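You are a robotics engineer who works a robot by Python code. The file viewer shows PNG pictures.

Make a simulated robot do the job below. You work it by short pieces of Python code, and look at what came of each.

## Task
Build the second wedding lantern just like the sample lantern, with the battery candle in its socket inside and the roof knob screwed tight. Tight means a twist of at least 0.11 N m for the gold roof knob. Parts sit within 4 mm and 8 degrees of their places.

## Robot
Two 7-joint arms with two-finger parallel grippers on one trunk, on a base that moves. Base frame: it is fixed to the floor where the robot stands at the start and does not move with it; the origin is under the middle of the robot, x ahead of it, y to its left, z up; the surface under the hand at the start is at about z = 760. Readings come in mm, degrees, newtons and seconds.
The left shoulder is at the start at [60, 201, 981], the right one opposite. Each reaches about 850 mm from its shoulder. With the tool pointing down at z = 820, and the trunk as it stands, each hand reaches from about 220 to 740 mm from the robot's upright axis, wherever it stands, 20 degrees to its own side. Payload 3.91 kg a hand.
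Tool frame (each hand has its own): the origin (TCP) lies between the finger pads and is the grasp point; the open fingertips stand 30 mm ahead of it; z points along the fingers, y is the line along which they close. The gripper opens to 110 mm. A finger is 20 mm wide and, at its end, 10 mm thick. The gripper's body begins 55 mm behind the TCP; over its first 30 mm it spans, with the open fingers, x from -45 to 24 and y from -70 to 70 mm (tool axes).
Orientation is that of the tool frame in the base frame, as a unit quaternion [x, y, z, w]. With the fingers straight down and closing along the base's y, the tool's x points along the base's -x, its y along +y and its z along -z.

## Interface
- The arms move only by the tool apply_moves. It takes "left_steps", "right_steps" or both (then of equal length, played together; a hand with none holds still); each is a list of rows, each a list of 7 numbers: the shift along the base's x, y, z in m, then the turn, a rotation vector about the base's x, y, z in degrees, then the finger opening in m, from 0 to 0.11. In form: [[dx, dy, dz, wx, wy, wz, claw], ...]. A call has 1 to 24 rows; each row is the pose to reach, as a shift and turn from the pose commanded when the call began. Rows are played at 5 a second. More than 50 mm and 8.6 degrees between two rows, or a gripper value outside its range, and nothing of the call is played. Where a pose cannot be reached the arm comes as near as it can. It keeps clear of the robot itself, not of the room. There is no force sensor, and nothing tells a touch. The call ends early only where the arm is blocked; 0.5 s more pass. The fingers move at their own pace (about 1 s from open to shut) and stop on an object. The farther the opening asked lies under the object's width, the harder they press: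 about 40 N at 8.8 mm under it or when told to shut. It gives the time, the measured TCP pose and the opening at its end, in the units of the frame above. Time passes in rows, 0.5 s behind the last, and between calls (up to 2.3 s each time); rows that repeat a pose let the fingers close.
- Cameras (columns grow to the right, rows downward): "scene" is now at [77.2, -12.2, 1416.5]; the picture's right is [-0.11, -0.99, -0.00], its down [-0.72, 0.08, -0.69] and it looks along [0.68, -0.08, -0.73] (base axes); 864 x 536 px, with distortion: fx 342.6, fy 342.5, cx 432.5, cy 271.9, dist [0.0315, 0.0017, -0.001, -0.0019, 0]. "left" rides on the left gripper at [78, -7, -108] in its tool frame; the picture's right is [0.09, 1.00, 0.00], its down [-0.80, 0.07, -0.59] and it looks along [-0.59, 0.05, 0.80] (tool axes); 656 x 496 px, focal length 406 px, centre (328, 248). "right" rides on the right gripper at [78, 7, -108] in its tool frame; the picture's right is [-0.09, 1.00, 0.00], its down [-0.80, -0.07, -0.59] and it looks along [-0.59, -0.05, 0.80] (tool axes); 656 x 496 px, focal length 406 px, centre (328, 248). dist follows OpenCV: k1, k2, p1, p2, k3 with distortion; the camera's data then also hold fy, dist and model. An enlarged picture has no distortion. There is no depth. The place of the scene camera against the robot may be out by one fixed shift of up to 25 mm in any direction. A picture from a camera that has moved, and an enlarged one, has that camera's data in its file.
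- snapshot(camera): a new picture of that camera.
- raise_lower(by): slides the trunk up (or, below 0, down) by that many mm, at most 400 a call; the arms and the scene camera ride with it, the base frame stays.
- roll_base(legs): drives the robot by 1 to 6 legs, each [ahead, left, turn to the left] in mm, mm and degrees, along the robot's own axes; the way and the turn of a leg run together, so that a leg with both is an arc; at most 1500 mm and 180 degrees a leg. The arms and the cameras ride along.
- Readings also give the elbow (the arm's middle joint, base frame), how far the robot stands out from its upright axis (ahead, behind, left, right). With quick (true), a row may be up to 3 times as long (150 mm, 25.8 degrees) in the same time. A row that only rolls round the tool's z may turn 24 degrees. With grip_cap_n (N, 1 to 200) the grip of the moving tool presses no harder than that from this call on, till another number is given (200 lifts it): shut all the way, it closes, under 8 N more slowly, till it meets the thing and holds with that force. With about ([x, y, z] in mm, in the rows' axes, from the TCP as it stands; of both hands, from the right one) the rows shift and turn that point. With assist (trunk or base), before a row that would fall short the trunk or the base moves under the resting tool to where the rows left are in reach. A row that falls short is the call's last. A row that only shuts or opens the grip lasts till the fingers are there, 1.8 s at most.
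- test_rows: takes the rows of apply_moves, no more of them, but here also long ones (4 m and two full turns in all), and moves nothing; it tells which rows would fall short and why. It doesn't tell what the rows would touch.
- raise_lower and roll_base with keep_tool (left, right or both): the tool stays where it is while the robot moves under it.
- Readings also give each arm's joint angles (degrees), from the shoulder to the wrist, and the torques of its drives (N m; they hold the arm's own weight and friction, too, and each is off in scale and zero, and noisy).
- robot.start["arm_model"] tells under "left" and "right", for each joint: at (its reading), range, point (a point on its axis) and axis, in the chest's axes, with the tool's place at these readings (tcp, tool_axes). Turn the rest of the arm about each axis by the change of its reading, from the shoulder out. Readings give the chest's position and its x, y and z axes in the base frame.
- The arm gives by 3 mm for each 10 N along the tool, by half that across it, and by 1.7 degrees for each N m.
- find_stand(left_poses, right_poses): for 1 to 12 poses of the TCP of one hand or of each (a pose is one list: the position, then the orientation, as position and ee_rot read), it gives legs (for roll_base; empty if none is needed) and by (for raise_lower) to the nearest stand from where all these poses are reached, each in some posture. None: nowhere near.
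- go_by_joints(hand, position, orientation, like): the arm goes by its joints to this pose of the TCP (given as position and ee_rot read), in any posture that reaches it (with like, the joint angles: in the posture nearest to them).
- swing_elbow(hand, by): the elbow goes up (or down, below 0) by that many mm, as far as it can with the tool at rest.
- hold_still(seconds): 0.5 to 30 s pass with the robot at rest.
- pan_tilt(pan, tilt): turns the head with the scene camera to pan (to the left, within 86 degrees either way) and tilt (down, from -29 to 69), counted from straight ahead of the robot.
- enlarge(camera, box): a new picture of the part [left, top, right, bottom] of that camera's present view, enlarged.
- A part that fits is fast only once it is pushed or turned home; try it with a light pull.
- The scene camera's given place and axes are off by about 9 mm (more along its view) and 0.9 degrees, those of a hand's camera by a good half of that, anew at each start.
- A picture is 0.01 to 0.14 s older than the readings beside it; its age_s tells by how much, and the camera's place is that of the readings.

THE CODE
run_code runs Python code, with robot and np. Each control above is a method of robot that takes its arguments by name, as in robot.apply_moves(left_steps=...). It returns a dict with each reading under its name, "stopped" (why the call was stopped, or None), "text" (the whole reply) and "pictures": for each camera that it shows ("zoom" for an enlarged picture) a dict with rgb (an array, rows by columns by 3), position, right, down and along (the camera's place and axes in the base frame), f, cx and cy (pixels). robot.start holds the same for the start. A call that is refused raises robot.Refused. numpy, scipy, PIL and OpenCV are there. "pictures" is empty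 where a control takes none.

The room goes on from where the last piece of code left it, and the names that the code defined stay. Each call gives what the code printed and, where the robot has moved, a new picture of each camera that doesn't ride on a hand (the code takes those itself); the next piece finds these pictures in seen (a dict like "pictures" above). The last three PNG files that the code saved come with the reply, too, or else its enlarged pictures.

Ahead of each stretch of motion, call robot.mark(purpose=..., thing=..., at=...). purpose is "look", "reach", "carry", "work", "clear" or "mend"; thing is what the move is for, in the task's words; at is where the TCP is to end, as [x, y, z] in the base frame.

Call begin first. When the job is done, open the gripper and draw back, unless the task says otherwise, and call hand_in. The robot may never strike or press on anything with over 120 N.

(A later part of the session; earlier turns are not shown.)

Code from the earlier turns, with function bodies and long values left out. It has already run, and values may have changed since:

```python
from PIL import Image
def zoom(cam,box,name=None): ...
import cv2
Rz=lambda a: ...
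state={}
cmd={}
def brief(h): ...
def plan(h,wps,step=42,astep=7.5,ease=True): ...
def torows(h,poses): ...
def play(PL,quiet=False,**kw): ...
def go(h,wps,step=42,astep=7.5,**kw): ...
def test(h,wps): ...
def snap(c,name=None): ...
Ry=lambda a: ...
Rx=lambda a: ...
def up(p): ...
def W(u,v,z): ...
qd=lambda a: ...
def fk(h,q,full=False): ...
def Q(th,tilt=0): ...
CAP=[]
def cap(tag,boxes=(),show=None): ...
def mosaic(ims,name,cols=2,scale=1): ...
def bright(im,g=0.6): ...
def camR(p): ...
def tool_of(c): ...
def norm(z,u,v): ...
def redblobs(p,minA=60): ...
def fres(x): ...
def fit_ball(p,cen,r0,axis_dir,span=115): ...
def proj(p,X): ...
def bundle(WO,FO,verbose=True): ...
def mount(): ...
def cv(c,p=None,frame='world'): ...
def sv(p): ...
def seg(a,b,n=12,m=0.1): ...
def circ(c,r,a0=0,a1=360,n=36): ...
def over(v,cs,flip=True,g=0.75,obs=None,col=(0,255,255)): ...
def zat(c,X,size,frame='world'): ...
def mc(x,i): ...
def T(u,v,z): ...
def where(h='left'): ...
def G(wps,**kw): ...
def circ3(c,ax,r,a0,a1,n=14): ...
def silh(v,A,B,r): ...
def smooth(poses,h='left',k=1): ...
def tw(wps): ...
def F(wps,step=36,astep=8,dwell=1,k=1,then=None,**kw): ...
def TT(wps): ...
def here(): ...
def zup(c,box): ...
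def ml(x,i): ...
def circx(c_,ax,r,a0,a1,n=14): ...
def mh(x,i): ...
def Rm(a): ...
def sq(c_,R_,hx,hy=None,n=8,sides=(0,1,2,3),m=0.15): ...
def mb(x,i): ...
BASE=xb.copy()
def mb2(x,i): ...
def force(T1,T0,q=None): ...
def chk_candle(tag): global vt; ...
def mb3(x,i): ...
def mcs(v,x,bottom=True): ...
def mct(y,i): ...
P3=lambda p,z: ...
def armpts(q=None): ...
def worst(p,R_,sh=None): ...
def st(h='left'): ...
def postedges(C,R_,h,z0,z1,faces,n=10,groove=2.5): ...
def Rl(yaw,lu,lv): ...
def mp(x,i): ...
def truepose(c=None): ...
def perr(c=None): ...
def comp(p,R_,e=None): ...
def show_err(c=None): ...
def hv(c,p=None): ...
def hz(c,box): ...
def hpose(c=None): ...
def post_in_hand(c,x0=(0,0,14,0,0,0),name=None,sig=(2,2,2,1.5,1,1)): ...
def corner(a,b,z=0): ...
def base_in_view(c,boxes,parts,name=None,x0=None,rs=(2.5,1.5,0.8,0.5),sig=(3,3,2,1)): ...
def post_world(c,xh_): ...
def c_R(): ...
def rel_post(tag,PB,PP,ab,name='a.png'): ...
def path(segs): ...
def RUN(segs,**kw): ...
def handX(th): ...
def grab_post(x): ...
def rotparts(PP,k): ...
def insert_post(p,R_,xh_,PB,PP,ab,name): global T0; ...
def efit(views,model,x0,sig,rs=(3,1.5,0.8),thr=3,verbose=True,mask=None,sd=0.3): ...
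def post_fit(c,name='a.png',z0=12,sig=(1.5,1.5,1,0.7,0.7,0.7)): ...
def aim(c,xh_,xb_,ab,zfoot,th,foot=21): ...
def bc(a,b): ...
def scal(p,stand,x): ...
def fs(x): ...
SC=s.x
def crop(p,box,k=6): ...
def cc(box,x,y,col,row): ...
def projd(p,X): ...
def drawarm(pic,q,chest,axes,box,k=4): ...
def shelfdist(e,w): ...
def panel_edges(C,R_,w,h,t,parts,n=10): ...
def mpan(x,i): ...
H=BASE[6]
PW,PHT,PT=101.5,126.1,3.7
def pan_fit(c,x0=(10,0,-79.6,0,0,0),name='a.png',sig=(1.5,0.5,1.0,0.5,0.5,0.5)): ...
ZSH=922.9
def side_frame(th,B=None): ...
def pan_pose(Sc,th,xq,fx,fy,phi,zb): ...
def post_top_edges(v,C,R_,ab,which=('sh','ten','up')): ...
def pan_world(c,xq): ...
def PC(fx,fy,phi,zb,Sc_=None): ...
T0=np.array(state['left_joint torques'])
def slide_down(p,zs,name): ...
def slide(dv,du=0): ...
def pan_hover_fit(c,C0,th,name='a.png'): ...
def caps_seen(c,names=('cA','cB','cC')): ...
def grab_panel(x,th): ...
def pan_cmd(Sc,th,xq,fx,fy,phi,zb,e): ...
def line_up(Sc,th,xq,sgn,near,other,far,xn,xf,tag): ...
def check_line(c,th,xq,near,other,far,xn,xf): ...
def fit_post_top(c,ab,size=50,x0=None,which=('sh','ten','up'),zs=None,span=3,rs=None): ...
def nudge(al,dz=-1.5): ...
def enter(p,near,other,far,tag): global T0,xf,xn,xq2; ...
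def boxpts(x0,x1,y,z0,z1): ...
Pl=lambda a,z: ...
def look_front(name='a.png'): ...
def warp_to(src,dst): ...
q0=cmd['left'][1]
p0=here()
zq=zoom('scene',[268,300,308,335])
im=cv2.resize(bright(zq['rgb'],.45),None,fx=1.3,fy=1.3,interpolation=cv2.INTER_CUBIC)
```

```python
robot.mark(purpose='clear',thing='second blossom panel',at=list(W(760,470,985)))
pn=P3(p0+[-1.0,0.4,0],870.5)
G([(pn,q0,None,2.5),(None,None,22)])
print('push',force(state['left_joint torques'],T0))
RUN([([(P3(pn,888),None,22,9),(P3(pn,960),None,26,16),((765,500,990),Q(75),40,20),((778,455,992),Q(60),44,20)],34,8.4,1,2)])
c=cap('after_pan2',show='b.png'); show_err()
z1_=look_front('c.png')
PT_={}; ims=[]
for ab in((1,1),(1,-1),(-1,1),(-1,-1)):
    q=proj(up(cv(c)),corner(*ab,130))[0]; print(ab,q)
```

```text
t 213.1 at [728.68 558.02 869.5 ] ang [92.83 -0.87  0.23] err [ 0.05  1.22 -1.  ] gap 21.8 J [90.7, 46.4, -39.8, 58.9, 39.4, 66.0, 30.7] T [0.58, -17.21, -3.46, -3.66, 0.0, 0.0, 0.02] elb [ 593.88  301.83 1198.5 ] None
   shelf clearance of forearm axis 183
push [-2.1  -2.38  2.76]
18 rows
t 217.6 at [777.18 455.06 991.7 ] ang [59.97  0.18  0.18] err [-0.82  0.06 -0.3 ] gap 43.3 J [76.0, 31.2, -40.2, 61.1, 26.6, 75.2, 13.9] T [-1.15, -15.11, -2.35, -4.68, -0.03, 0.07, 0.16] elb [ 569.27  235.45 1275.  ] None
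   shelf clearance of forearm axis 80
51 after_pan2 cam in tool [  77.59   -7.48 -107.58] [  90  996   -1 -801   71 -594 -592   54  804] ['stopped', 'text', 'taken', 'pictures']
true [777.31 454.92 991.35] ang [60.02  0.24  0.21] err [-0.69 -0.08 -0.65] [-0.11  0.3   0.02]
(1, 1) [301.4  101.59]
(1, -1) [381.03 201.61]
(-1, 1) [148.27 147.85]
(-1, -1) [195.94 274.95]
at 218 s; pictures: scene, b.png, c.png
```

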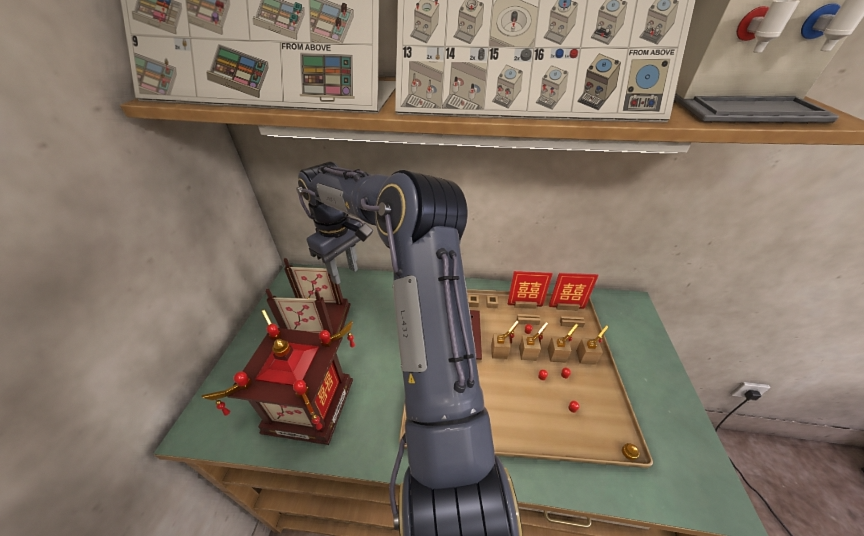

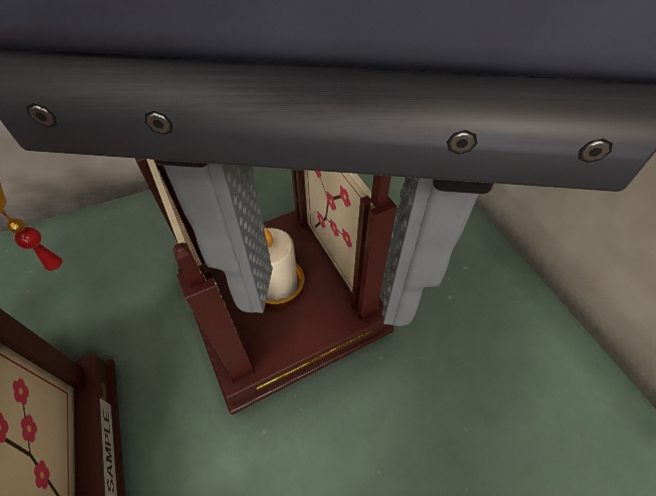

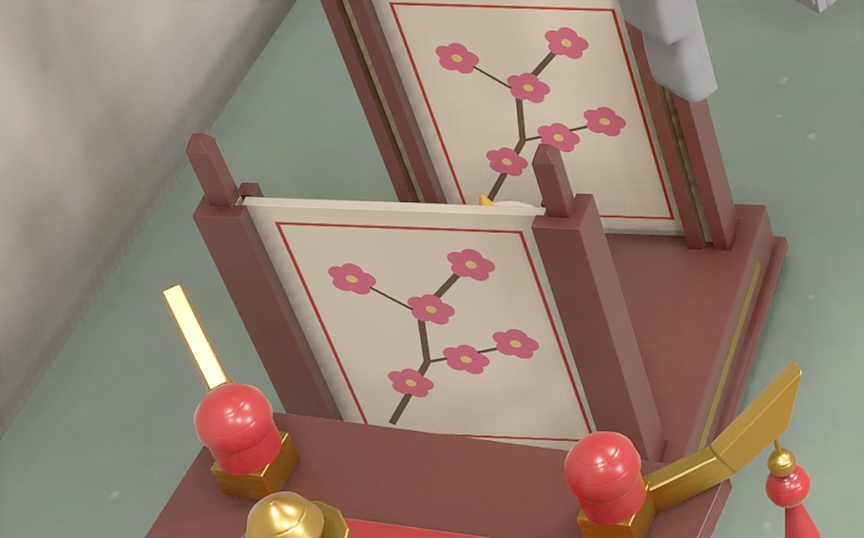

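```python
c=CAP[-1]
xFR,i1=fit_post_top(c,(-1,-1)); xBR,i2=fit_post_top(c,(1,-1))
x,vs=base_in_view(c,[[195,290,405,430]],[[('edge',(-H+3,-H),(H-3,-H),24),('edge',(-H,-H+3),(-H,-45),8),('hole',-1,-1,(3,)),('hole',1,-1,(3,))]],None,rs=(3,2,1,0.5),sig=(3,3,0.7,1))
def mbx(x): 
    R_=Rm(x[3]); return sq(np.array(x[:3]),R_,H,n=30,m=0.02)
mosaic([i1,i2,over(vs[0],mbx(x),False,.55)],'a.png')
d=xBR[:3]-xFR[:3]; print('right pair',np.linalg.norm(d[:2]),np.degrees(np.arctan2(d[1],d[0])))
```

```text
post (-1, -1) [729.88 510.29 922.94   3.22] off nominal [-0.88 -2.09] inliers 44
post (1, -1) [839.72 519.83 921.78   2.85] off nominal [-0.9   2.07] inliers 40
fit [779.09 570.43 792.99   3.48] n 44 inl 0.86 med 0.03
right pair 110.25606772262138 4.964588140817828
at 218 s; pictures: a.png
```

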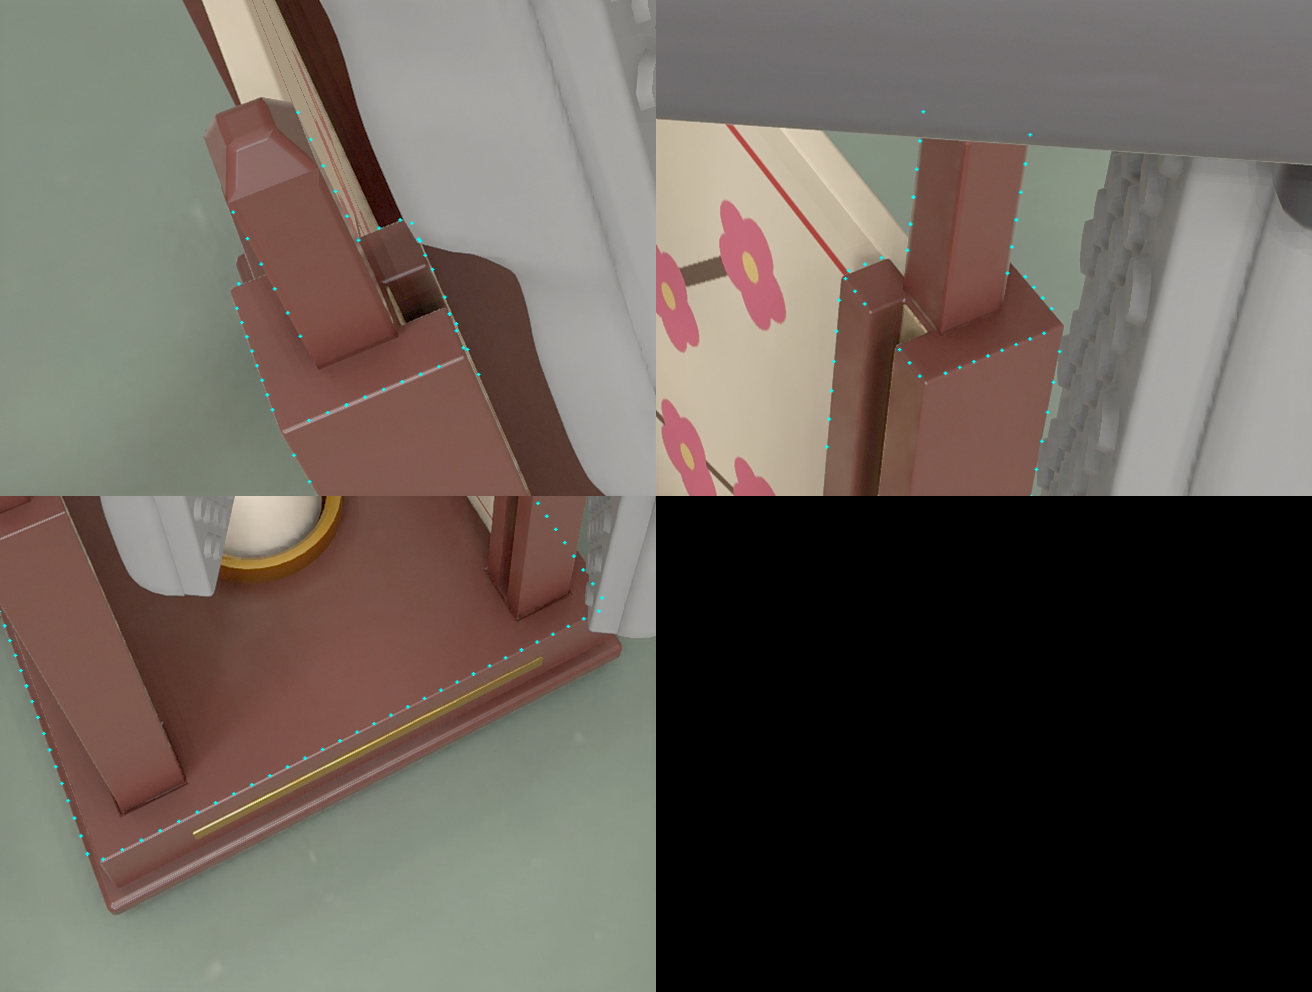

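```python
th=-87.4; C0=np.array([911.3,-5.5,765.5]); Pn=P3(C0-10*handX(th),938)
robot.mark(purpose='reach',thing='first red panel',at=list(W(*P3(Pn,845))))
RUN([([((775,400,985),Q(48),36),((830,200,950),Q(-40),30),(Pn+[-8,30,5],Q(th),30),(Pn,Q(th),30,10)],36,8.4,1,2)])
c=cap('pan3_hover',show='b.png'); show_err()
x=pan_hover_fit(c,C0,th)
```

```text
27 rows
t 224.0 at [911.78   3.56 936.6 ] ang [-87.16  -0.09  -0.07] err [ 0.94 -0.93 -1.4 ] gap 30.2 J [43.1, 51.7, -10.2, 33.9, -5.2, 79.7, -70.4] T [-6.19, -17.3, 0.35, -5.49, 0.02, 0.04, 0.1] elb [ 617.74   98.12 1200.3 ] None
   shelf clearance of forearm axis 113
52 pan3_hover cam in tool [  77.99   -4.36 -107.92] [  87  996   -1 -802   70 -593 -591   52  805] ['stopped', 'text', 'taken', 'pictures']
true [913.08   3.92 936.39] ang [-87.18   0.01  -0.06] err [ 2.24 -0.57 -1.61] [0.01 0.06 0.22]
panel [911.5   -6.25 764.68 -87.71   0.92] 68.0
at 224 s; pictures: scene, b.png, a.png
```

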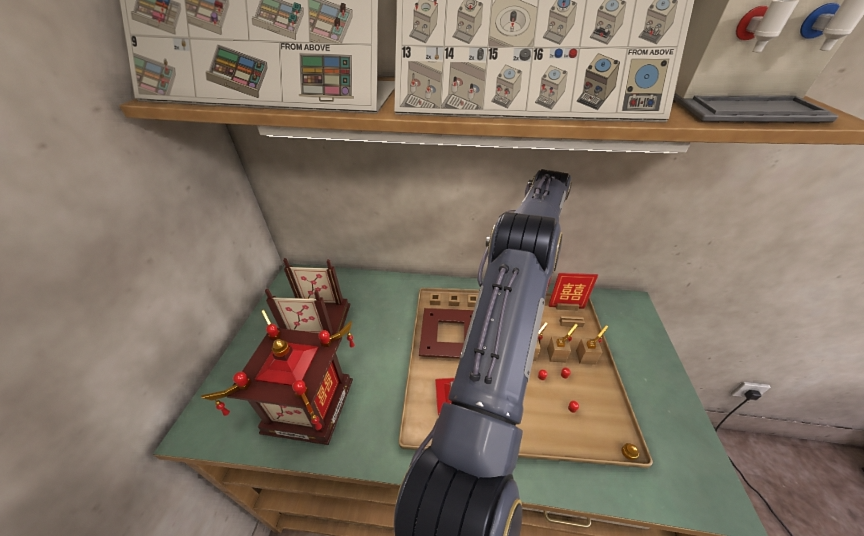

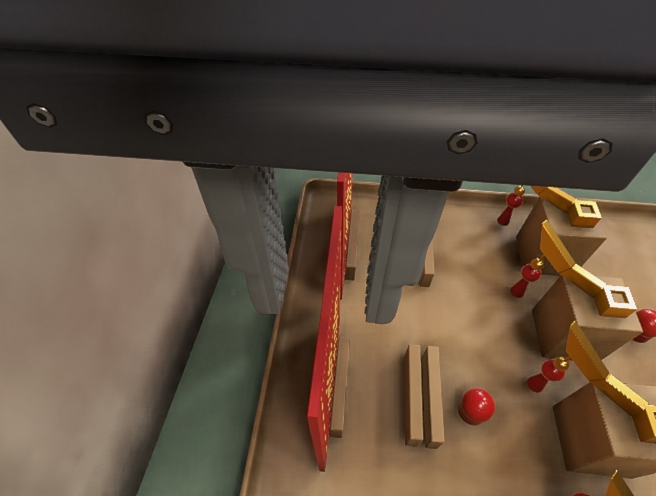

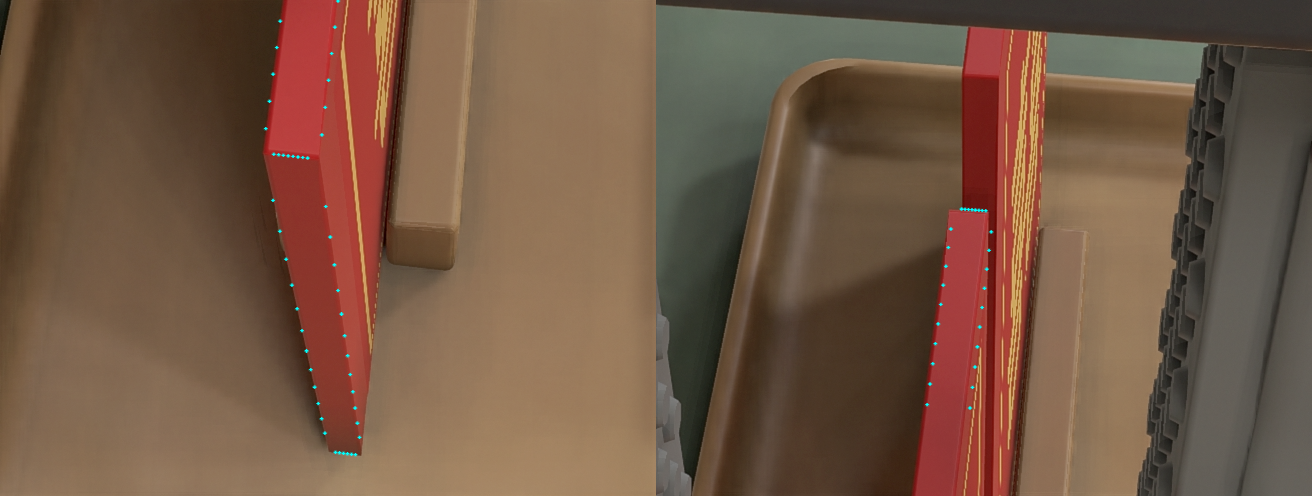

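```python
x[:2]-=perr()[0][:2]*0.8
p=grab_panel(x,-87.7)
robot.mark(purpose='carry',thing='first red panel to the right grooves',at=list(W(775,515,873)))
th=4.5; Sc=(xFR[:3]+xBR[:3])/2
xq=np.array([9.5,0,-79.3,0,0,0]); p1,q1=pan_pose(Sc,th,xq,46,-42,-6,ZSH+5); print(p1,worst(p1,q1))
RUN([([(p+[0,0,18],None,0,6),(p+[0,0,38],None,0,11)],8,3,0,0),
     ([((900,70,915),Q(-85),0,22),((830,200,950),Q(-40),0),((765,370,990),q1,0),(p1+[-3,-25,-1],q1,0,24),(p1,q1,0,12)],34,8.4,1,2)])
c=cap('pan3_look',show='b.png'); show_err()
xq=pan_fit(c,name='c.png')
xn,i1=fit_post_top(c,(-1,-1),x0=xFR); xf,i2=fit_post_top(c,(1,-1),x0=xBR)
mosaic([i1,i2],'a.png')
d=xf[:3]-xn[:3]; print('pair',np.linalg.norm(d[:2]),np.degrees(np.arctan2(d[1],d[0])))
```

```text
t 227.1 at [908.89   4.88 845.3 ] ang [-87.83  -0.07   0.09] err [-0.43  0.68  0.8 ] gap 3.3 J [45.1, 57.9, -9.7, 38.4, -5.0, 68.6, -70.8] T [-7.01, -17.88, 0.31, -4.71, -0.01, 0.06, 0.1] elb [ 631.89   92.37 1163.5 ] None
   shelf clearance of forearm axis 167
[ 774.71  465.82 1007.2 ] (565, 68)
33 rows
t 234.3 at [ 774.21  466.26 1006.8 ] ang [10.44  0.1  -0.13] err [-0.5   0.45 -0.4 ] gap 2.9 J [82.6, 29.1, -30.5, 58.9, 20.8, 76.4, -33.5] T [-0.46, -15.68, -1.94, -4.8, -0.08, 0.02, 0.11] elb [ 558.26  254.63 1286.7 ] None
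   shelf clearance of forearm axis 69
53 pan3_look cam in tool [  77.2    -7.86 -107.24] [  89  996   -1 -801   71 -595 -592   54  804] ['stopped', 'text', 'taken', 'pictures']
true [ 774.44  465.9  1006.3 ] ang [10.47  0.14 -0.11] err [-0.27  0.09 -0.9 ] [-0.13  0.12 -0.03]
fit [ 11.41   0.25 -79.2    0.13   0.23   0.04] n 85 inl 0.96 med 0.02
post (-1, -1) [730.14 510.8  922.81   2.98] off nominal [-0.62 -1.58] inliers 45
post (1, -1) [840.38 519.9  921.56   2.78] off nominal [-0.24  2.14] inliers 17
pair 110.62335263687385 4.719222553436011
at 234 s; pictures: scene, b.png, c.png, a.png
```

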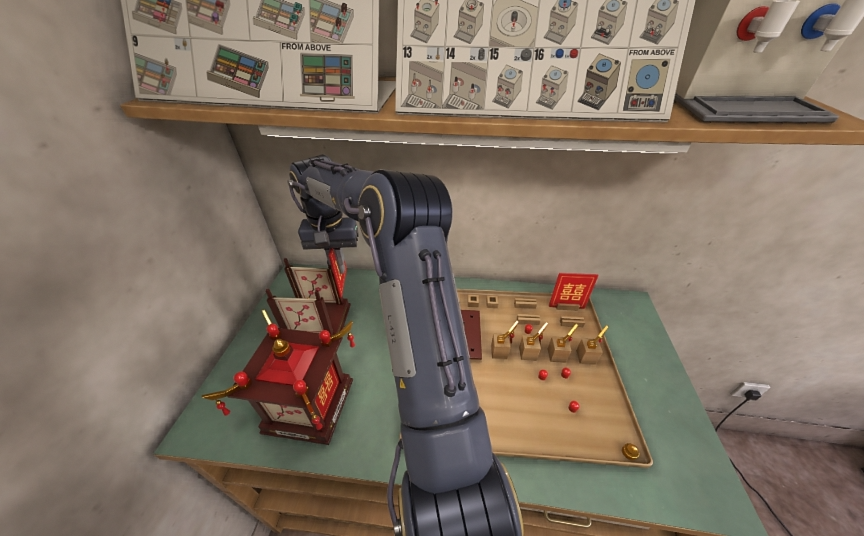

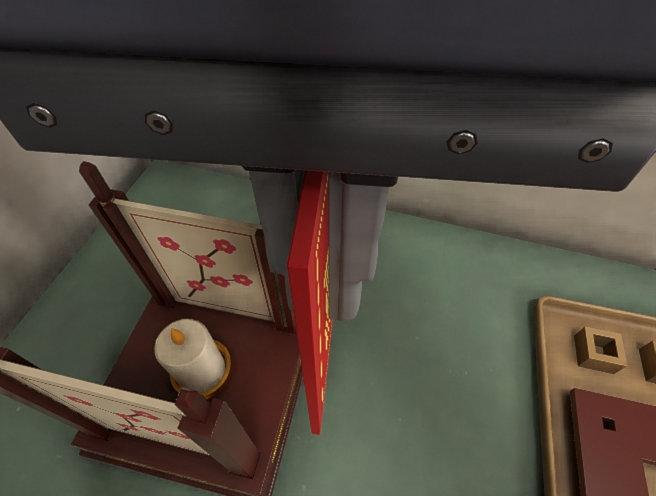

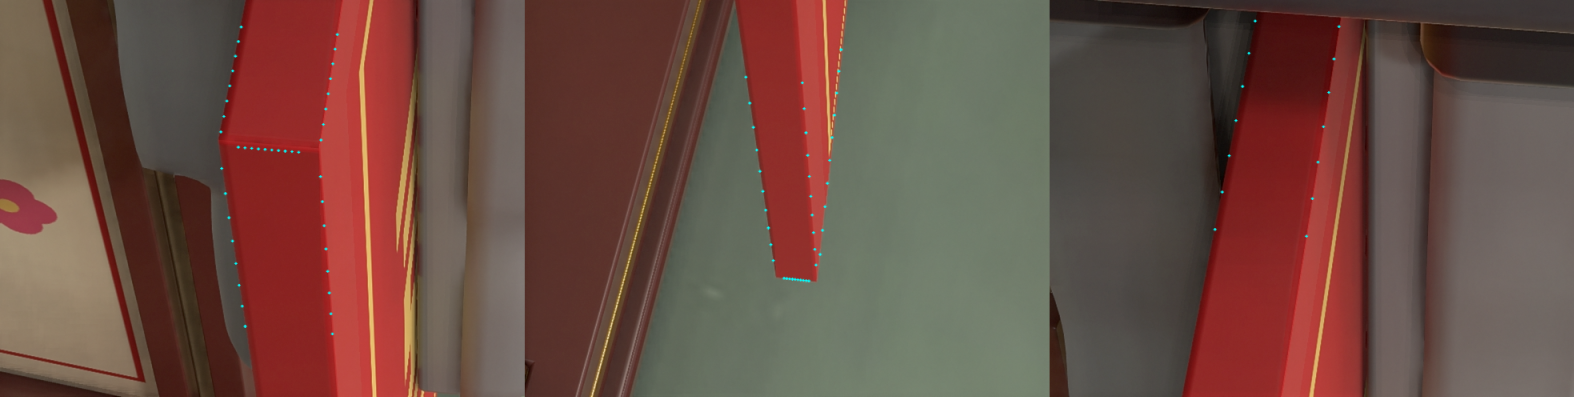

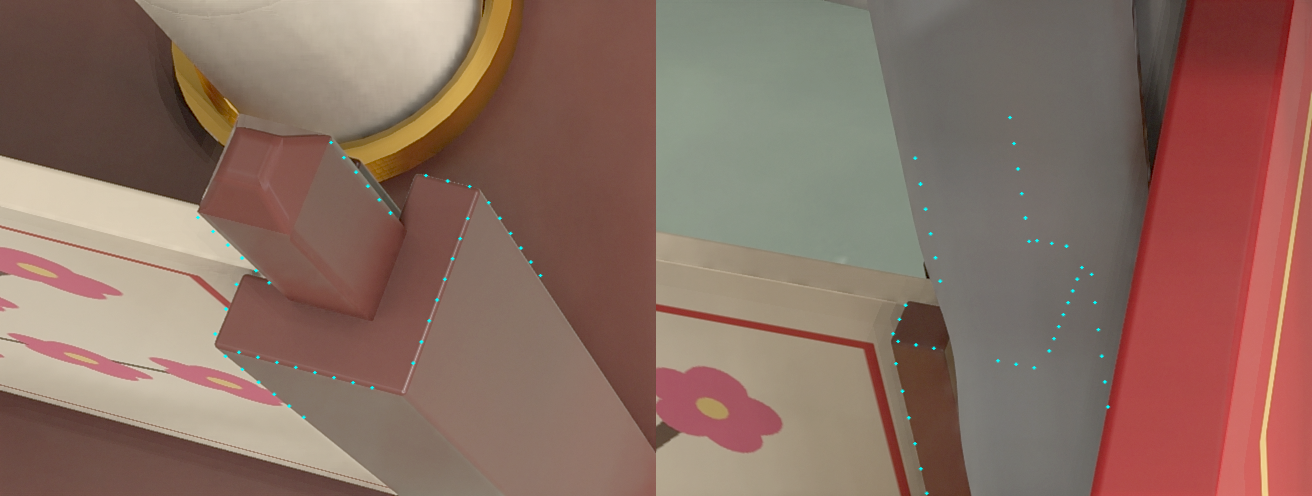

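```python
th=4.7; X,Y=side_frame(th); Sc=xn[:3]+55*X
def line_up2(Sc,th,xq,sgn,pre=()):
    e=perr(); zb=ZSH+4.5
    G([(*pan_cmd(Sc,th,xq,fx,fy,sgn*ph,zb,e),0,s_) for fx,fy,ph,s_ in tuple(pre)+((49,0,11,5),(51.2,0,6,4),(51.2,0,0,3),(50.8,0,0,3))]+[(None,None,None)],astep=2.5)
def check2(tag,near,xn,pairdir,other=None,xo=None):
    c=cap(tag,show='b.png')
    xn,i1=fit_post_top(c,near,x0=xn,span=2); ims=[i1]
    if other is not None:
        xo,i2=fit_post_top(c,other,x0=xo,span=2); ims.append(i2)
    mosaic(ims,'a.png')
    ne,fe,Rp=pan_world(c,xq); X,Y=side_frame(pairdir); fp=xn[:3]+110*X
    al=((ne-xn[:3])@X,(ne-xn[:3])@Y,(fp-fe)@X,(fe-fp)@Y)
    print('near: along %.2f across %.2f | far: along %.2f across %.2f'%al,'height %.1f'%(ne[2]-xn[2]),'lean',Rp[:2,2]*57.3)
    return xn,xo,al
ref_s=zoom('scene',[270,245,360,315])
line_up2(Sc,th,xq,-1,pre=((46,-8,13,9),))
xn,xo,al=check2('pan3_line',(-1,-1),xn,th,(1,1),None)
```

```text
t 237.0 at [ 773.71  515.17 1006.6 ] ang [ 4.78 -0.45  0.07] err [ 0.1   1.21 -0.86] gap 2.9 J [91.1, 34.2, -28.5, 49.4, 23.7, 80.4, -42.9] T [0.95, -16.84, -1.69, -4.92, 0.13, -0.01, 0.04] elb [ 562.81  288.76 1261.3 ] None
   shelf clearance of forearm axis 71
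54 pan3_line cam in tool [  77.35   -7.08 -109.12] [  89  996   -1 -801   71 -594 -592   54  804] ['stopped', 'text', 'taken', 'pictures']
post (-1, -1) [730.42 511.32 921.88   3.16] off nominal [-0.33 -1.06] inliers 44
post (1, 1) [833.38 629.63 922.6    2.99] off nominal [-1.87  2.01] inliers 31
near: along 4.71 across 0.50 | far: along 3.79 across 0.91 height 5.9 lean [-0.15 -0.07]
at 237 s; pictures: scene, b.png, a.png
```

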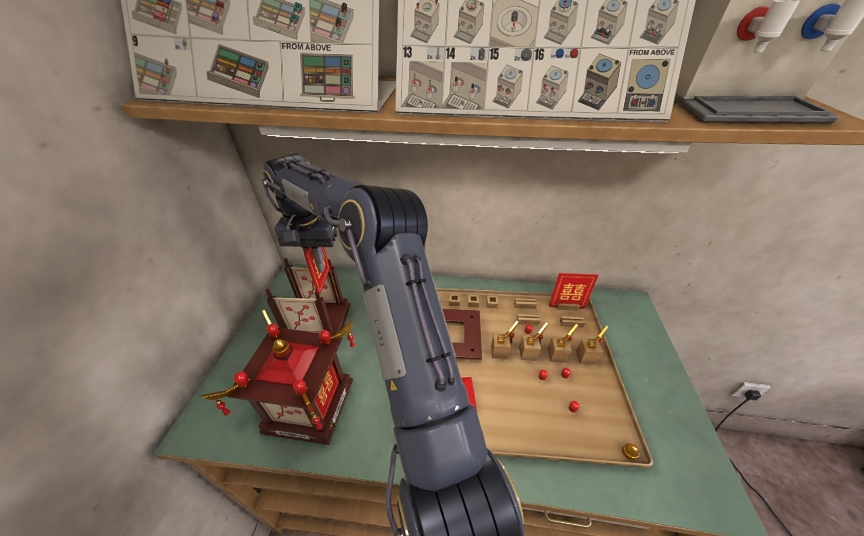

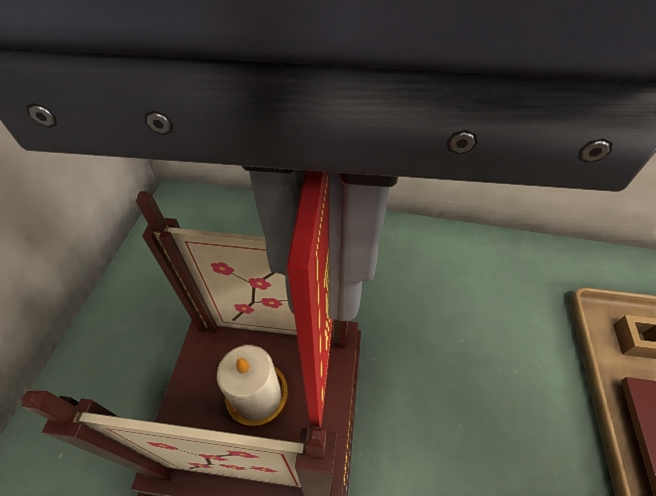

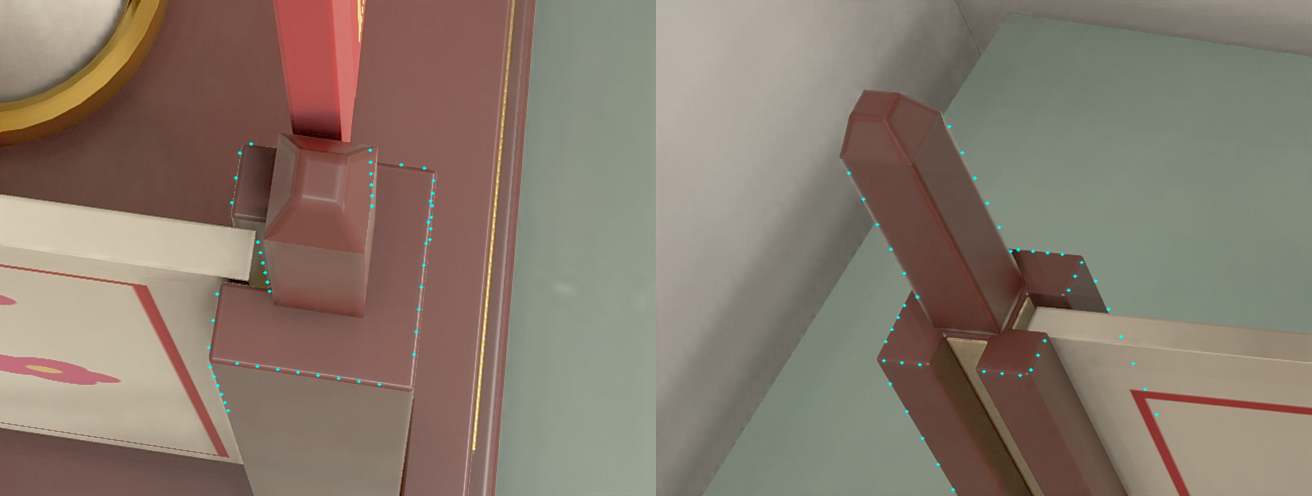

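```python
import inspect
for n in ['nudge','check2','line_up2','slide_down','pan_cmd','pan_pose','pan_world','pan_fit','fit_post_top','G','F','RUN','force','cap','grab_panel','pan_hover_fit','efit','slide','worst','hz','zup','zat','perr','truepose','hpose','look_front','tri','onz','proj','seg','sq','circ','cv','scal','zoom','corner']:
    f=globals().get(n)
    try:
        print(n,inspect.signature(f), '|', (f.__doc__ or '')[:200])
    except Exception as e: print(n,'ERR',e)
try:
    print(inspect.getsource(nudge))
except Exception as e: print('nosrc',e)
print(al); print(here(), th, X, Y)
```

```text
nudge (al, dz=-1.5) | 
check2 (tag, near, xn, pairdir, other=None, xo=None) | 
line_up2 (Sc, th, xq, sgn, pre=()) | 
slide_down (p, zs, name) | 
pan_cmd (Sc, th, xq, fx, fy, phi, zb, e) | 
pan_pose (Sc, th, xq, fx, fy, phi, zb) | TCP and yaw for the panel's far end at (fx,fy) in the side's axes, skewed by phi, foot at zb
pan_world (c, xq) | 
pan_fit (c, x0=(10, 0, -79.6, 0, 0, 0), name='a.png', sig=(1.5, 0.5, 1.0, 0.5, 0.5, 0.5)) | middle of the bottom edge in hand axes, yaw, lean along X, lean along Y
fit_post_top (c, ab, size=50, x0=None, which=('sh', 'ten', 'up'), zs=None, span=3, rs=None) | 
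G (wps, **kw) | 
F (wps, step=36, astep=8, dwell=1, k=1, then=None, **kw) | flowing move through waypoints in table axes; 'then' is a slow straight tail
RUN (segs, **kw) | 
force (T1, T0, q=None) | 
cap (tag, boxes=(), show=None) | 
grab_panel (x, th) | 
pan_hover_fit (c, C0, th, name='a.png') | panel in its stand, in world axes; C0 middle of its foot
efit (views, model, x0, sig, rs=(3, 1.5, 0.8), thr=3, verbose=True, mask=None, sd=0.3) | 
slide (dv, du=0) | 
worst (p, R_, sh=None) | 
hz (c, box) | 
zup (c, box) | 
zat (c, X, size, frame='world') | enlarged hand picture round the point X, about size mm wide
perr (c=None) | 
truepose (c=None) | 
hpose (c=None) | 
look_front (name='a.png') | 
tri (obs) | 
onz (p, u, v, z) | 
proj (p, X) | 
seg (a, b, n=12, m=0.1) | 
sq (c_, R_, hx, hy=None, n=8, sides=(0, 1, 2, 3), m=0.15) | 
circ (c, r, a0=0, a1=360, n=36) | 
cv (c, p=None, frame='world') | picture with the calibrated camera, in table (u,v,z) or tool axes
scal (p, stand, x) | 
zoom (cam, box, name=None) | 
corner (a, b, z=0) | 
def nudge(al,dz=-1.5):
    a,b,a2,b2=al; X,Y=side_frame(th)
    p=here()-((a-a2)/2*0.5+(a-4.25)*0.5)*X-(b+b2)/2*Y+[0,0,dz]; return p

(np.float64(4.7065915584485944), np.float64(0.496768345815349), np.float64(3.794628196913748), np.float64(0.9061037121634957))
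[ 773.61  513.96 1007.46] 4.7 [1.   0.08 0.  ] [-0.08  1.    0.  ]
at 237 s; pictures: none, as the robot has not moved
```

```python
p=nudge(al,-1.0); print(p)
robot.mark(purpose='carry',thing='red panel into the right-side grooves',at=list(W(p[0],p[1],872.5)))
G([(p,None,None,3),(None,None,None)])
xn,xo,al=check2('red1 nudged',(-1,-1),xn,th,(1,1),xo)
```

```text
[ 773.21  513.23 1006.46]
t 237.5 at [ 773.95  513.22 1005.6 ] ang [ 4.78 -0.45  0.07] err [ 0.74 -0.   -0.86] gap 2.9 J [90.9, 33.9, -28.5, 50.0, 23.6, 80.1, -42.9] T [0.35, -16.64, -2.18, -4.97, -0.08, 0.01, 0.07] elb [ 563.48  280.09 1264.  ] None
   shelf clearance of forearm axis 72
55 red1 nudged cam in tool [  77.35   -5.72 -108.92] [  89  996    0 -800   72 -596 -594   53  803] ['stopped', 'text', 'taken', 'pictures']
post (-1, -1) [731.52 510.37 921.08   3.15] off nominal [ 0.77 -2.01] inliers 44
post (1, 1) [834.19 628.88 921.84   3.02] off nominal [-1.05  1.26] inliers 34
near: along 3.95 across 0.17 | far: along 4.56 across 0.60 height 5.6 lean [-0.23 -0.05]
at 238 s; pictures: scene, b.png, a.png
```

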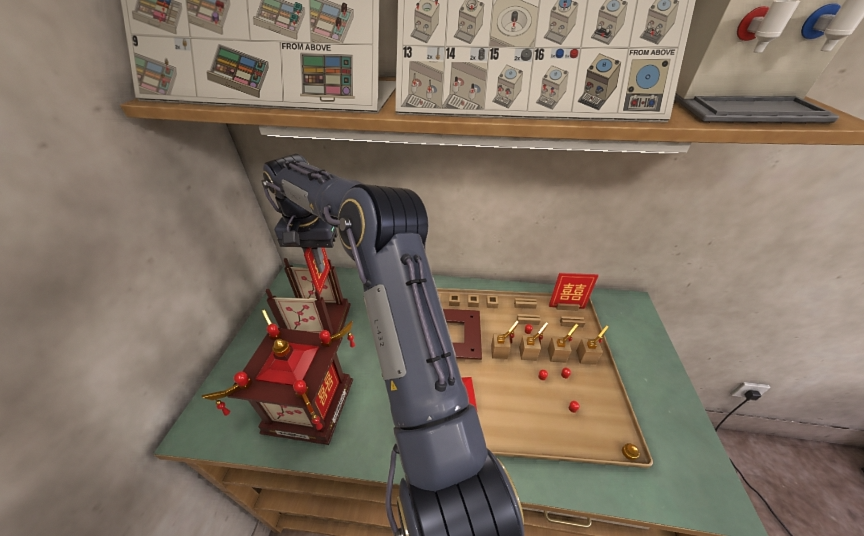

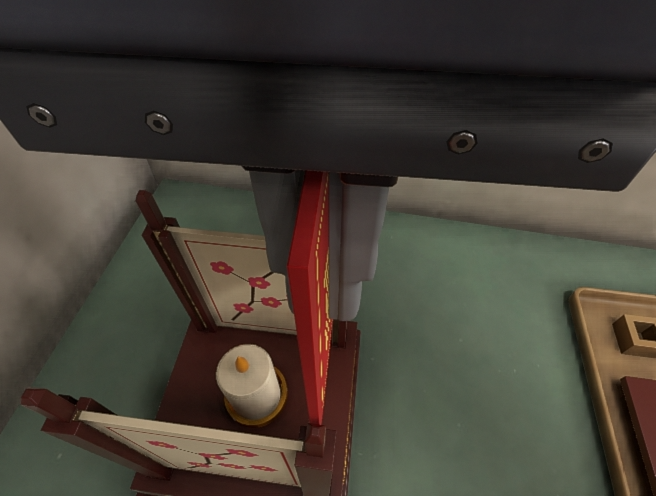

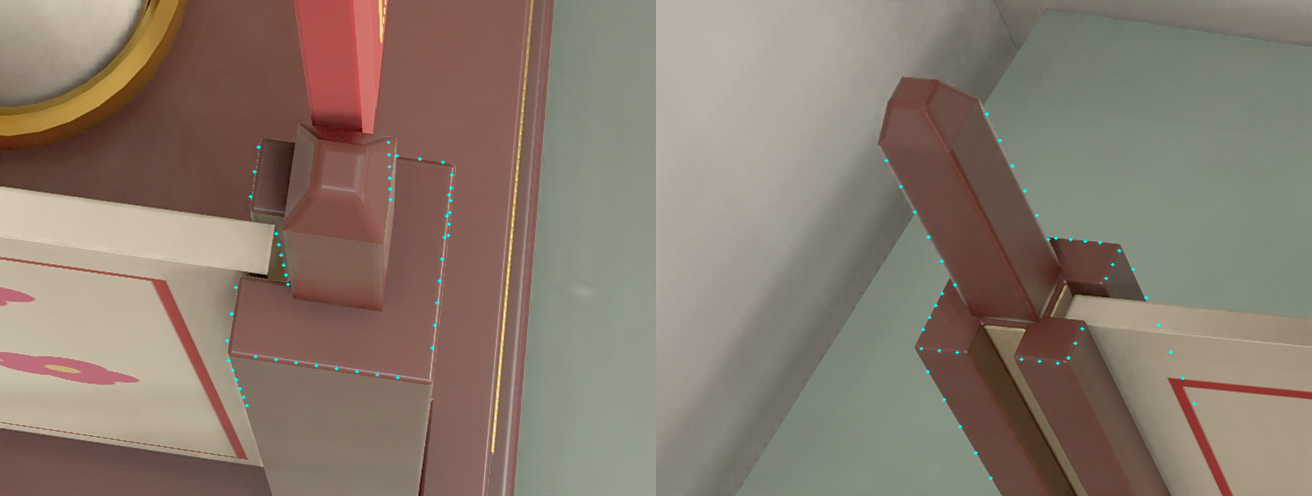

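```python
z=zoom('scene',[300,255,348,300]); Image.fromarray(bright(z['rgb'],.55)).save('a.png')
print(z['rgb'].shape,PW,PT,PHT)
c=CAP[-1]
z2=zup(c,[290,270,400,353]); Image.fromarray(bright(z2['rgb'],.55)).save('b.png')
```

```text
(538, 864, 3) 101.5 3.7 126.1
at 238 s; pictures: a.png, b.png
```

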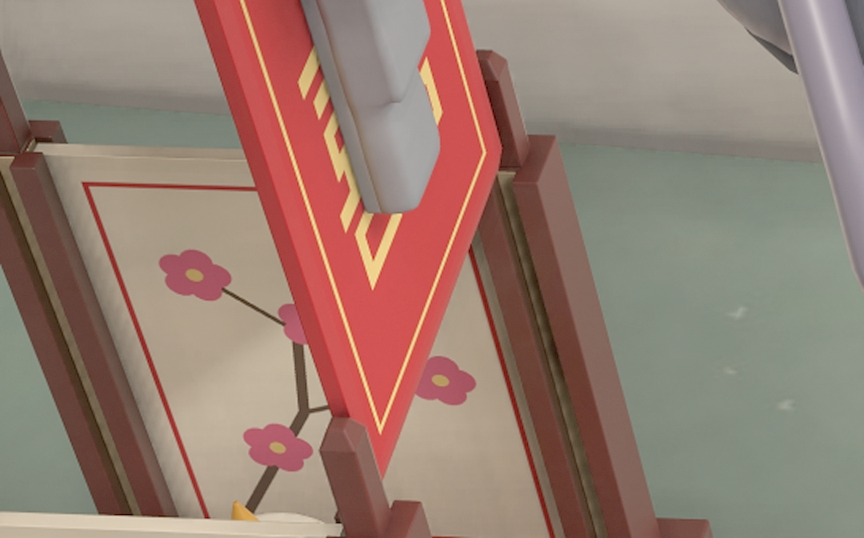

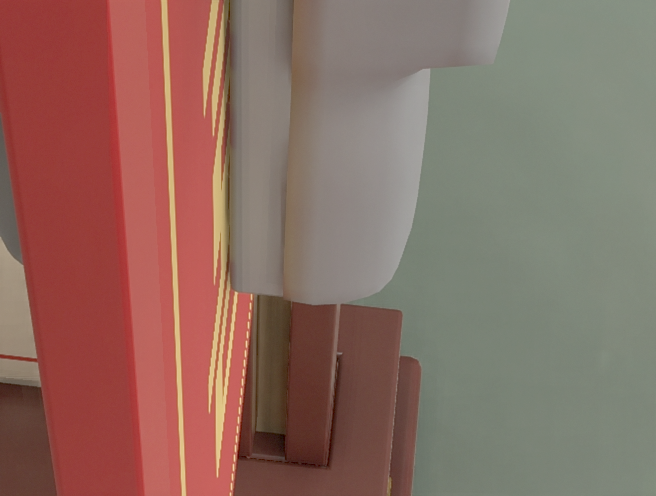

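```python
zs_=zoom('scene',[320,260,344,275]); v=scal(zs_,1,SC)
im=Image.fromarray(bright(v['rgb'],.55)); im.save('a.png'); print(v['rgb'].shape, v['f'], v['position'])
ne,fe,Rp=pan_world(c,xq); print(ne,fe)
print(proj(v,fe-PT/2*Y), proj(v,xn[:3]+110*X))
```

```text
(538, 864, 3) 5528.9 [ 210.35  183.15 1512.31]
[735.44 510.86 926.65] [836.56 519.61 927.07]
[[412.38 282.01]] [[419.22 290.87]]
at 238 s; pictures: a.png
```

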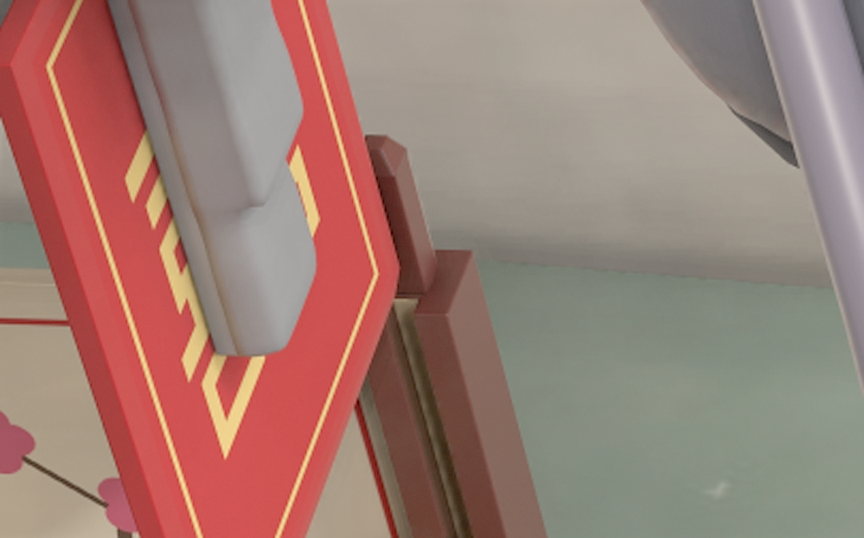

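```python
zs_=zoom('scene',[300,258,348,300]); v=scal(zs_,1,SC); v['rgb']=v['rgb']
big=Image.fromarray(bright(v['rgb'],.55))
def fit_top_view(v,C0,ab,which=('sh','ten','up'),span=2,sigz=0.05,mask=None):
    Rr=Rm(BASE[3]); C0=np.array(C0,float); frozen=post_top_edges(v,C0,Rr,ab,which)
    def m(x,i):
        R_=Rl(x[3],0,0)@Rr.T; return [(np.array(x[:3])+(P_-C0)@R_.T,T_@R_.T) for P_,T_ in frozen]
    best=None
    for du in(-span,0,span):
        for dv in(-span,0,span):
            x=efit([v],m,[*(C0+[du,dv,0]),3.2],[3,3,sigz,0.3],rs=(2,1.2,0.6),thr=0.8,verbose=False,mask=mask); sc=efit.q[0]*efit.q[1]
            if best is None or sc>best[0]: best=(sc,x)
    print(ab,best); return best[1],m(best[1],0)
xb,mb=fit_top_view(v,P3(xn[:3]+110*X+[0,-1.5,0],921.5),(1,-1))
xf,mf=fit_top_view(v,P3(xn[:3]+[0,-1.5,0],921.5),(-1,-1))
ne,fe,Rp=pan_world(c,xq); C=(ne+fe)/2
def pm(x,i):
    R_=Rm(x[3])@Rp; P_=lambda a,z,ins=0:C+x[:3]+R_@np.array([a*(PW/2-ins),-PT/2,z*PHT+ins])
    return [seg(P_(-1,0),P_(1,0),30,.05),seg(P_(1,0),P_(1,0.5),12,.05)]+[seg(P_(-1,0,x[4]),P_(1,0,x[4]),30,.05)]
xp=efit([v],pm,[0,0,0,0,6],[2,2,0.05,1,0.01],rs=(2,1,0.6),thr=0.8)
im=over(v,mb+mf+pm(xp,0)[:2],False,.55); mosaic([im],'a.png',cols=1,scale=1.6)
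print('posts dir',np.degrees(np.arctan2(*(xb-xf)[[1,0]])),np.linalg.norm((xb-xf)[:2]))
```

```text
(1, -1) (np.float64(35.0), array([843.05, 521.33, 921.5 ,   3.25]))
(-1, -1) (np.float64(18.0), array([733.48, 512.92, 921.5 ,   3.22]))
fit [-4.84 -1.03 -0.   -0.25  6.  ] n 45 inl 0.89 med 0.05
posts dir 4.394122628314572 109.89341116073001
at 238 s; pictures: a.png
```

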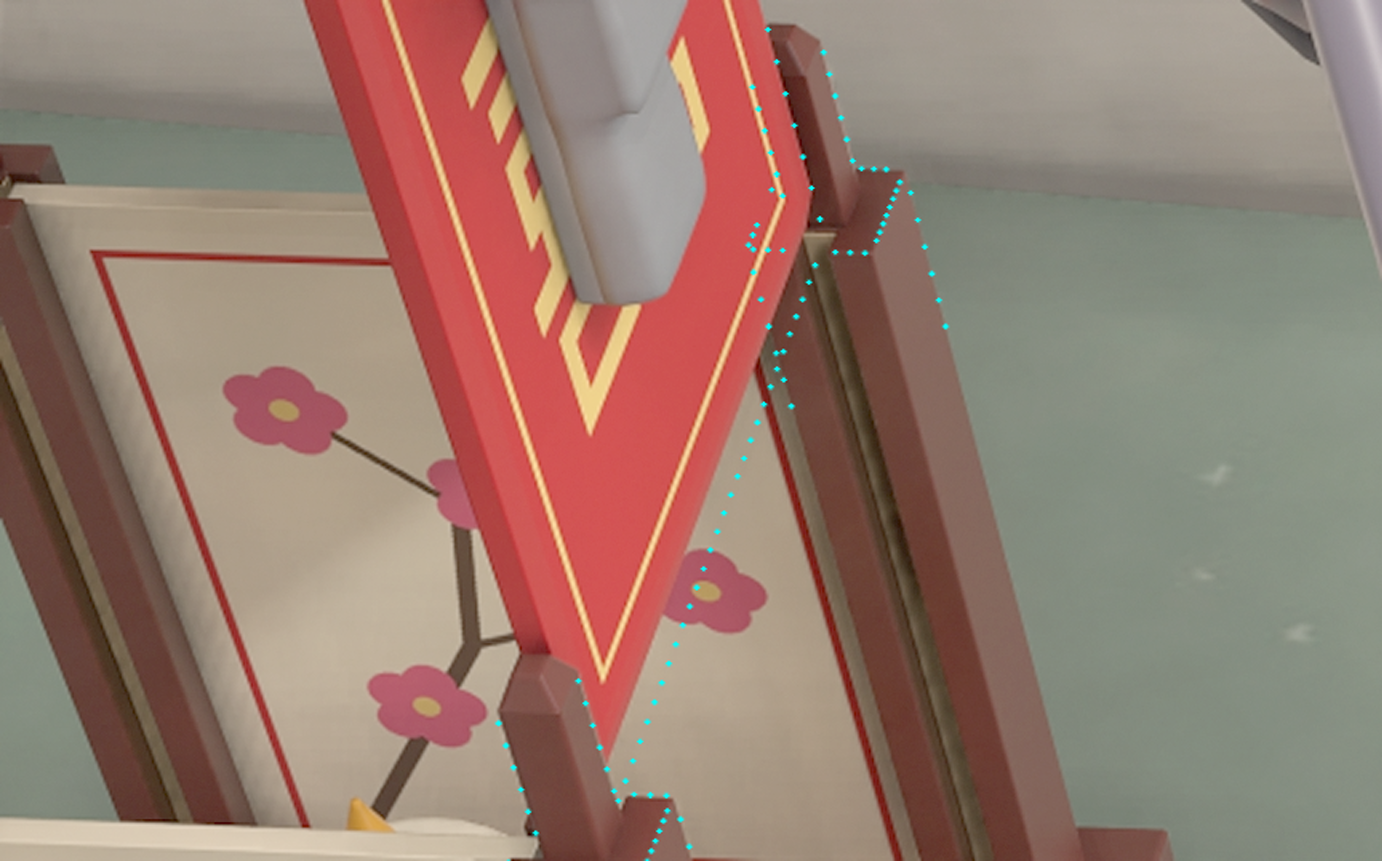

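```python
off=P3(xf[:3]-xn[:3],0); print(off)
def pm(x,i):
    R_=Rm(x[3])@Rp; P_=lambda a,z,ins=0:C+off+x[:3]+R_@np.array([a*(PW/2-ins),-PT/2,z*PHT+ins])
    return [seg(P_(-1,0),P_(1,0),30,.05),seg(P_(1,0),P_(1,0.5),12,.05)]
for y0 in(0,1,2):
    xp=efit([v],pm,[0,y0,0,0],[0.3,2,0.05,1],rs=(1.2,0.8,0.5),thr=0.8)
    R_=Rm(xp[3])@Rp; n_=C+off+xp[:3]+R_@[-PW/2,0,0]; f_=C+off+xp[:3]+R_@[PW/2,0,0]
    print('near across',(n_-xf[:3])@Y,'far across',(f_-xb[:3])@Y)
im=over(v,mb+mf+pm(xp,0),False,.55); mosaic([im],'a.png',cols=1,scale=1.6)
```

```text
[1.96 2.54 0.  ]
fit [-0.19 -0.09 -0.01 -0.2 ] n 36 inl 1.00 med 0.03
near across 0.26990529062405505 far across 0.9248811842253292
fit [-0.19 -0.09 -0.01 -0.2 ] n 36 inl 1.00 med 0.03
near across 0.27084723825726015 far across 0.9262178353914717
fit [ 0.    0.76 -0.   -0.3 ] n 18 inl 1.00 med 0.03
near across 1.1857714696698045 far across 1.6741952839721594
at 238 s; pictures: a.png
```

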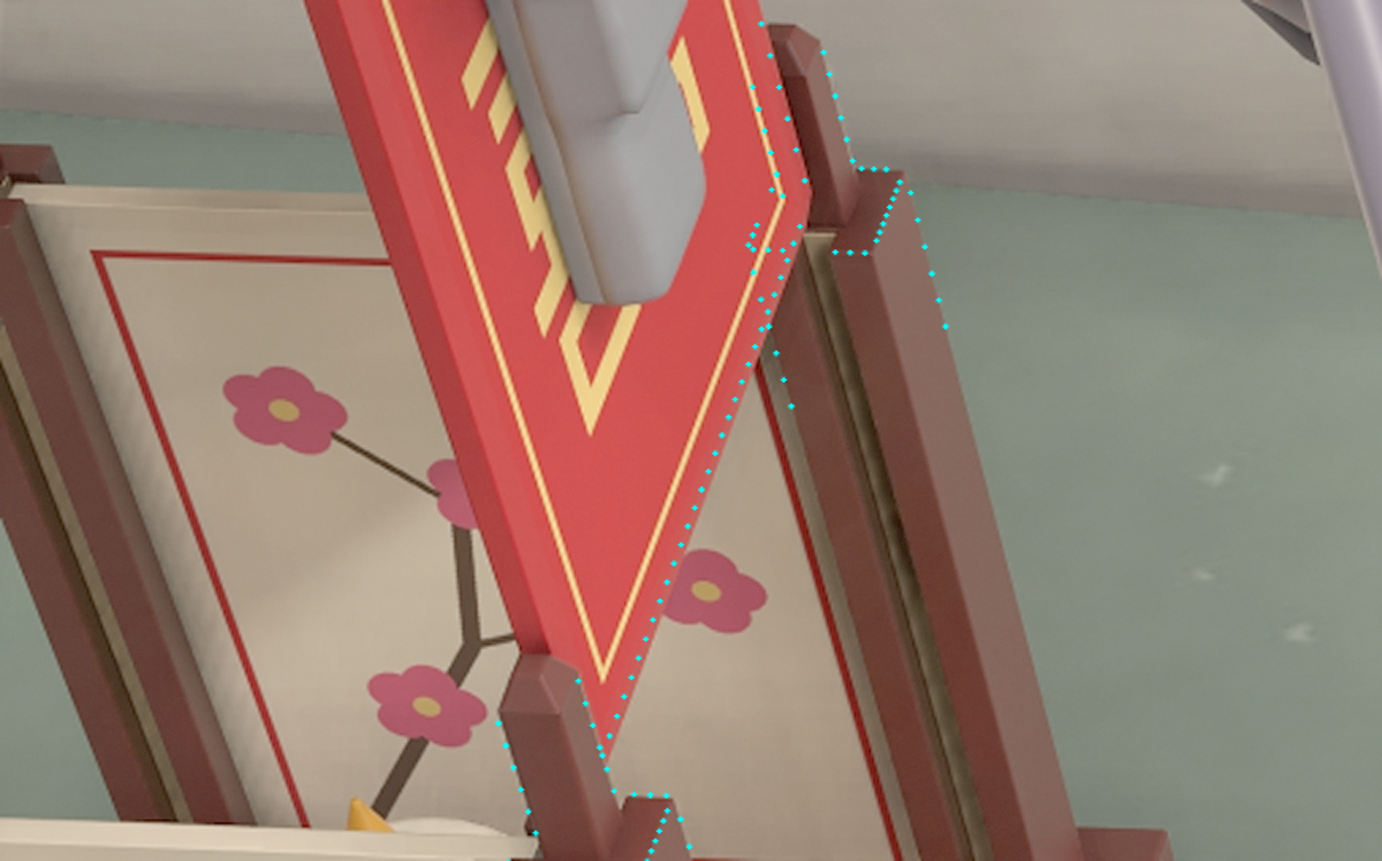

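```python
p=here()-0.55*Y+0.15*X+[0,0,-2.5]
Rn=Rz(-0.45)*cmd['left'][1]
G([(p,Rn,None,3),(None,None,None)])
xn,xo,al=check2('red1 nudged2',(-1,-1),xn,4.39,(1,1),xo)
c=CAP[-1]
def scene_check():
    global v,xb,xf,xp,C,Rp,off
    v=scal(zoom('scene',[300,258,348,300]),1,SC)
    xb,mb=fit_top_view(v,xb[:3],(1,-1),span=1); xf,mf=fit_top_view(v,xf[:3],(-1,-1),span=1)
    ne,fe,Rp=pan_world(CAP[-1],xq); C=(ne+fe)/2; off=P3(xf[:3]-xn[:3],0)
    xp=efit([v],pm,[0,0,0,0],[0.3,2,0.05,1],rs=(1.2,0.8,0.5),thr=0.8)
    R_=Rm(xp[3])@Rp; n_=C+off+xp[:3]+R_@[-PW/2,0,0]; f_=C+off+xp[:3]+R_@[PW/2,0,0]
    print('near across',(n_-xf[:3])@Y,'far across',(f_-xb[:3])@Y)
    mosaic([over(v,mb+mf+pm(xp,0),False,.55)],'c.png',cols=1,scale=1.2)
scene_check()
```

```text
t 238.0 at [ 775.59  513.99 1003.8 ] ang [ 4.31 -0.34  0.05] err [ 2.18  1.3  -0.16] gap 2.9 J [90.9, 34.3, -28.4, 49.7, 23.6, 80.1, -43.2] T [1.17, -16.52, -1.64, -5.11, -0.04, -0.01, 0.03] elb [ 563.15  287.39 1262.3 ] None
   shelf clearance of forearm axis 74
56 red1 nudged2 cam in tool [  77.59   -6.84 -108.37] [  88  996    1 -801   72 -594 -592   51  805] ['stopped', 'text', 'taken', 'pictures']
post (-1, -1) [732.24 511.36 920.4    3.11] off nominal [ 1.49 -1.02] inliers 45
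post (1, 1) [835.31 629.36 921.16   2.91] off nominal [0.07 1.74] inliers 37
near: along 4.39 across -0.45 | far: along 4.11 across -0.36 height 4.2 lean [-0.04  0.02]
(1, -1) (np.float64(29.0), array([842.76, 521.29, 921.5 ,   3.22]))
(-1, -1) (np.float64(19.0), array([733.28, 512.97, 921.5 ,   3.21]))
fit [0.02 0.23 0.   0.04] n 36 inl 1.00 med 0.02
near across -0.28116055781021476 far across 0.010971451746938879
at 238 s; pictures: scene, b.png, a.png, c.png
```

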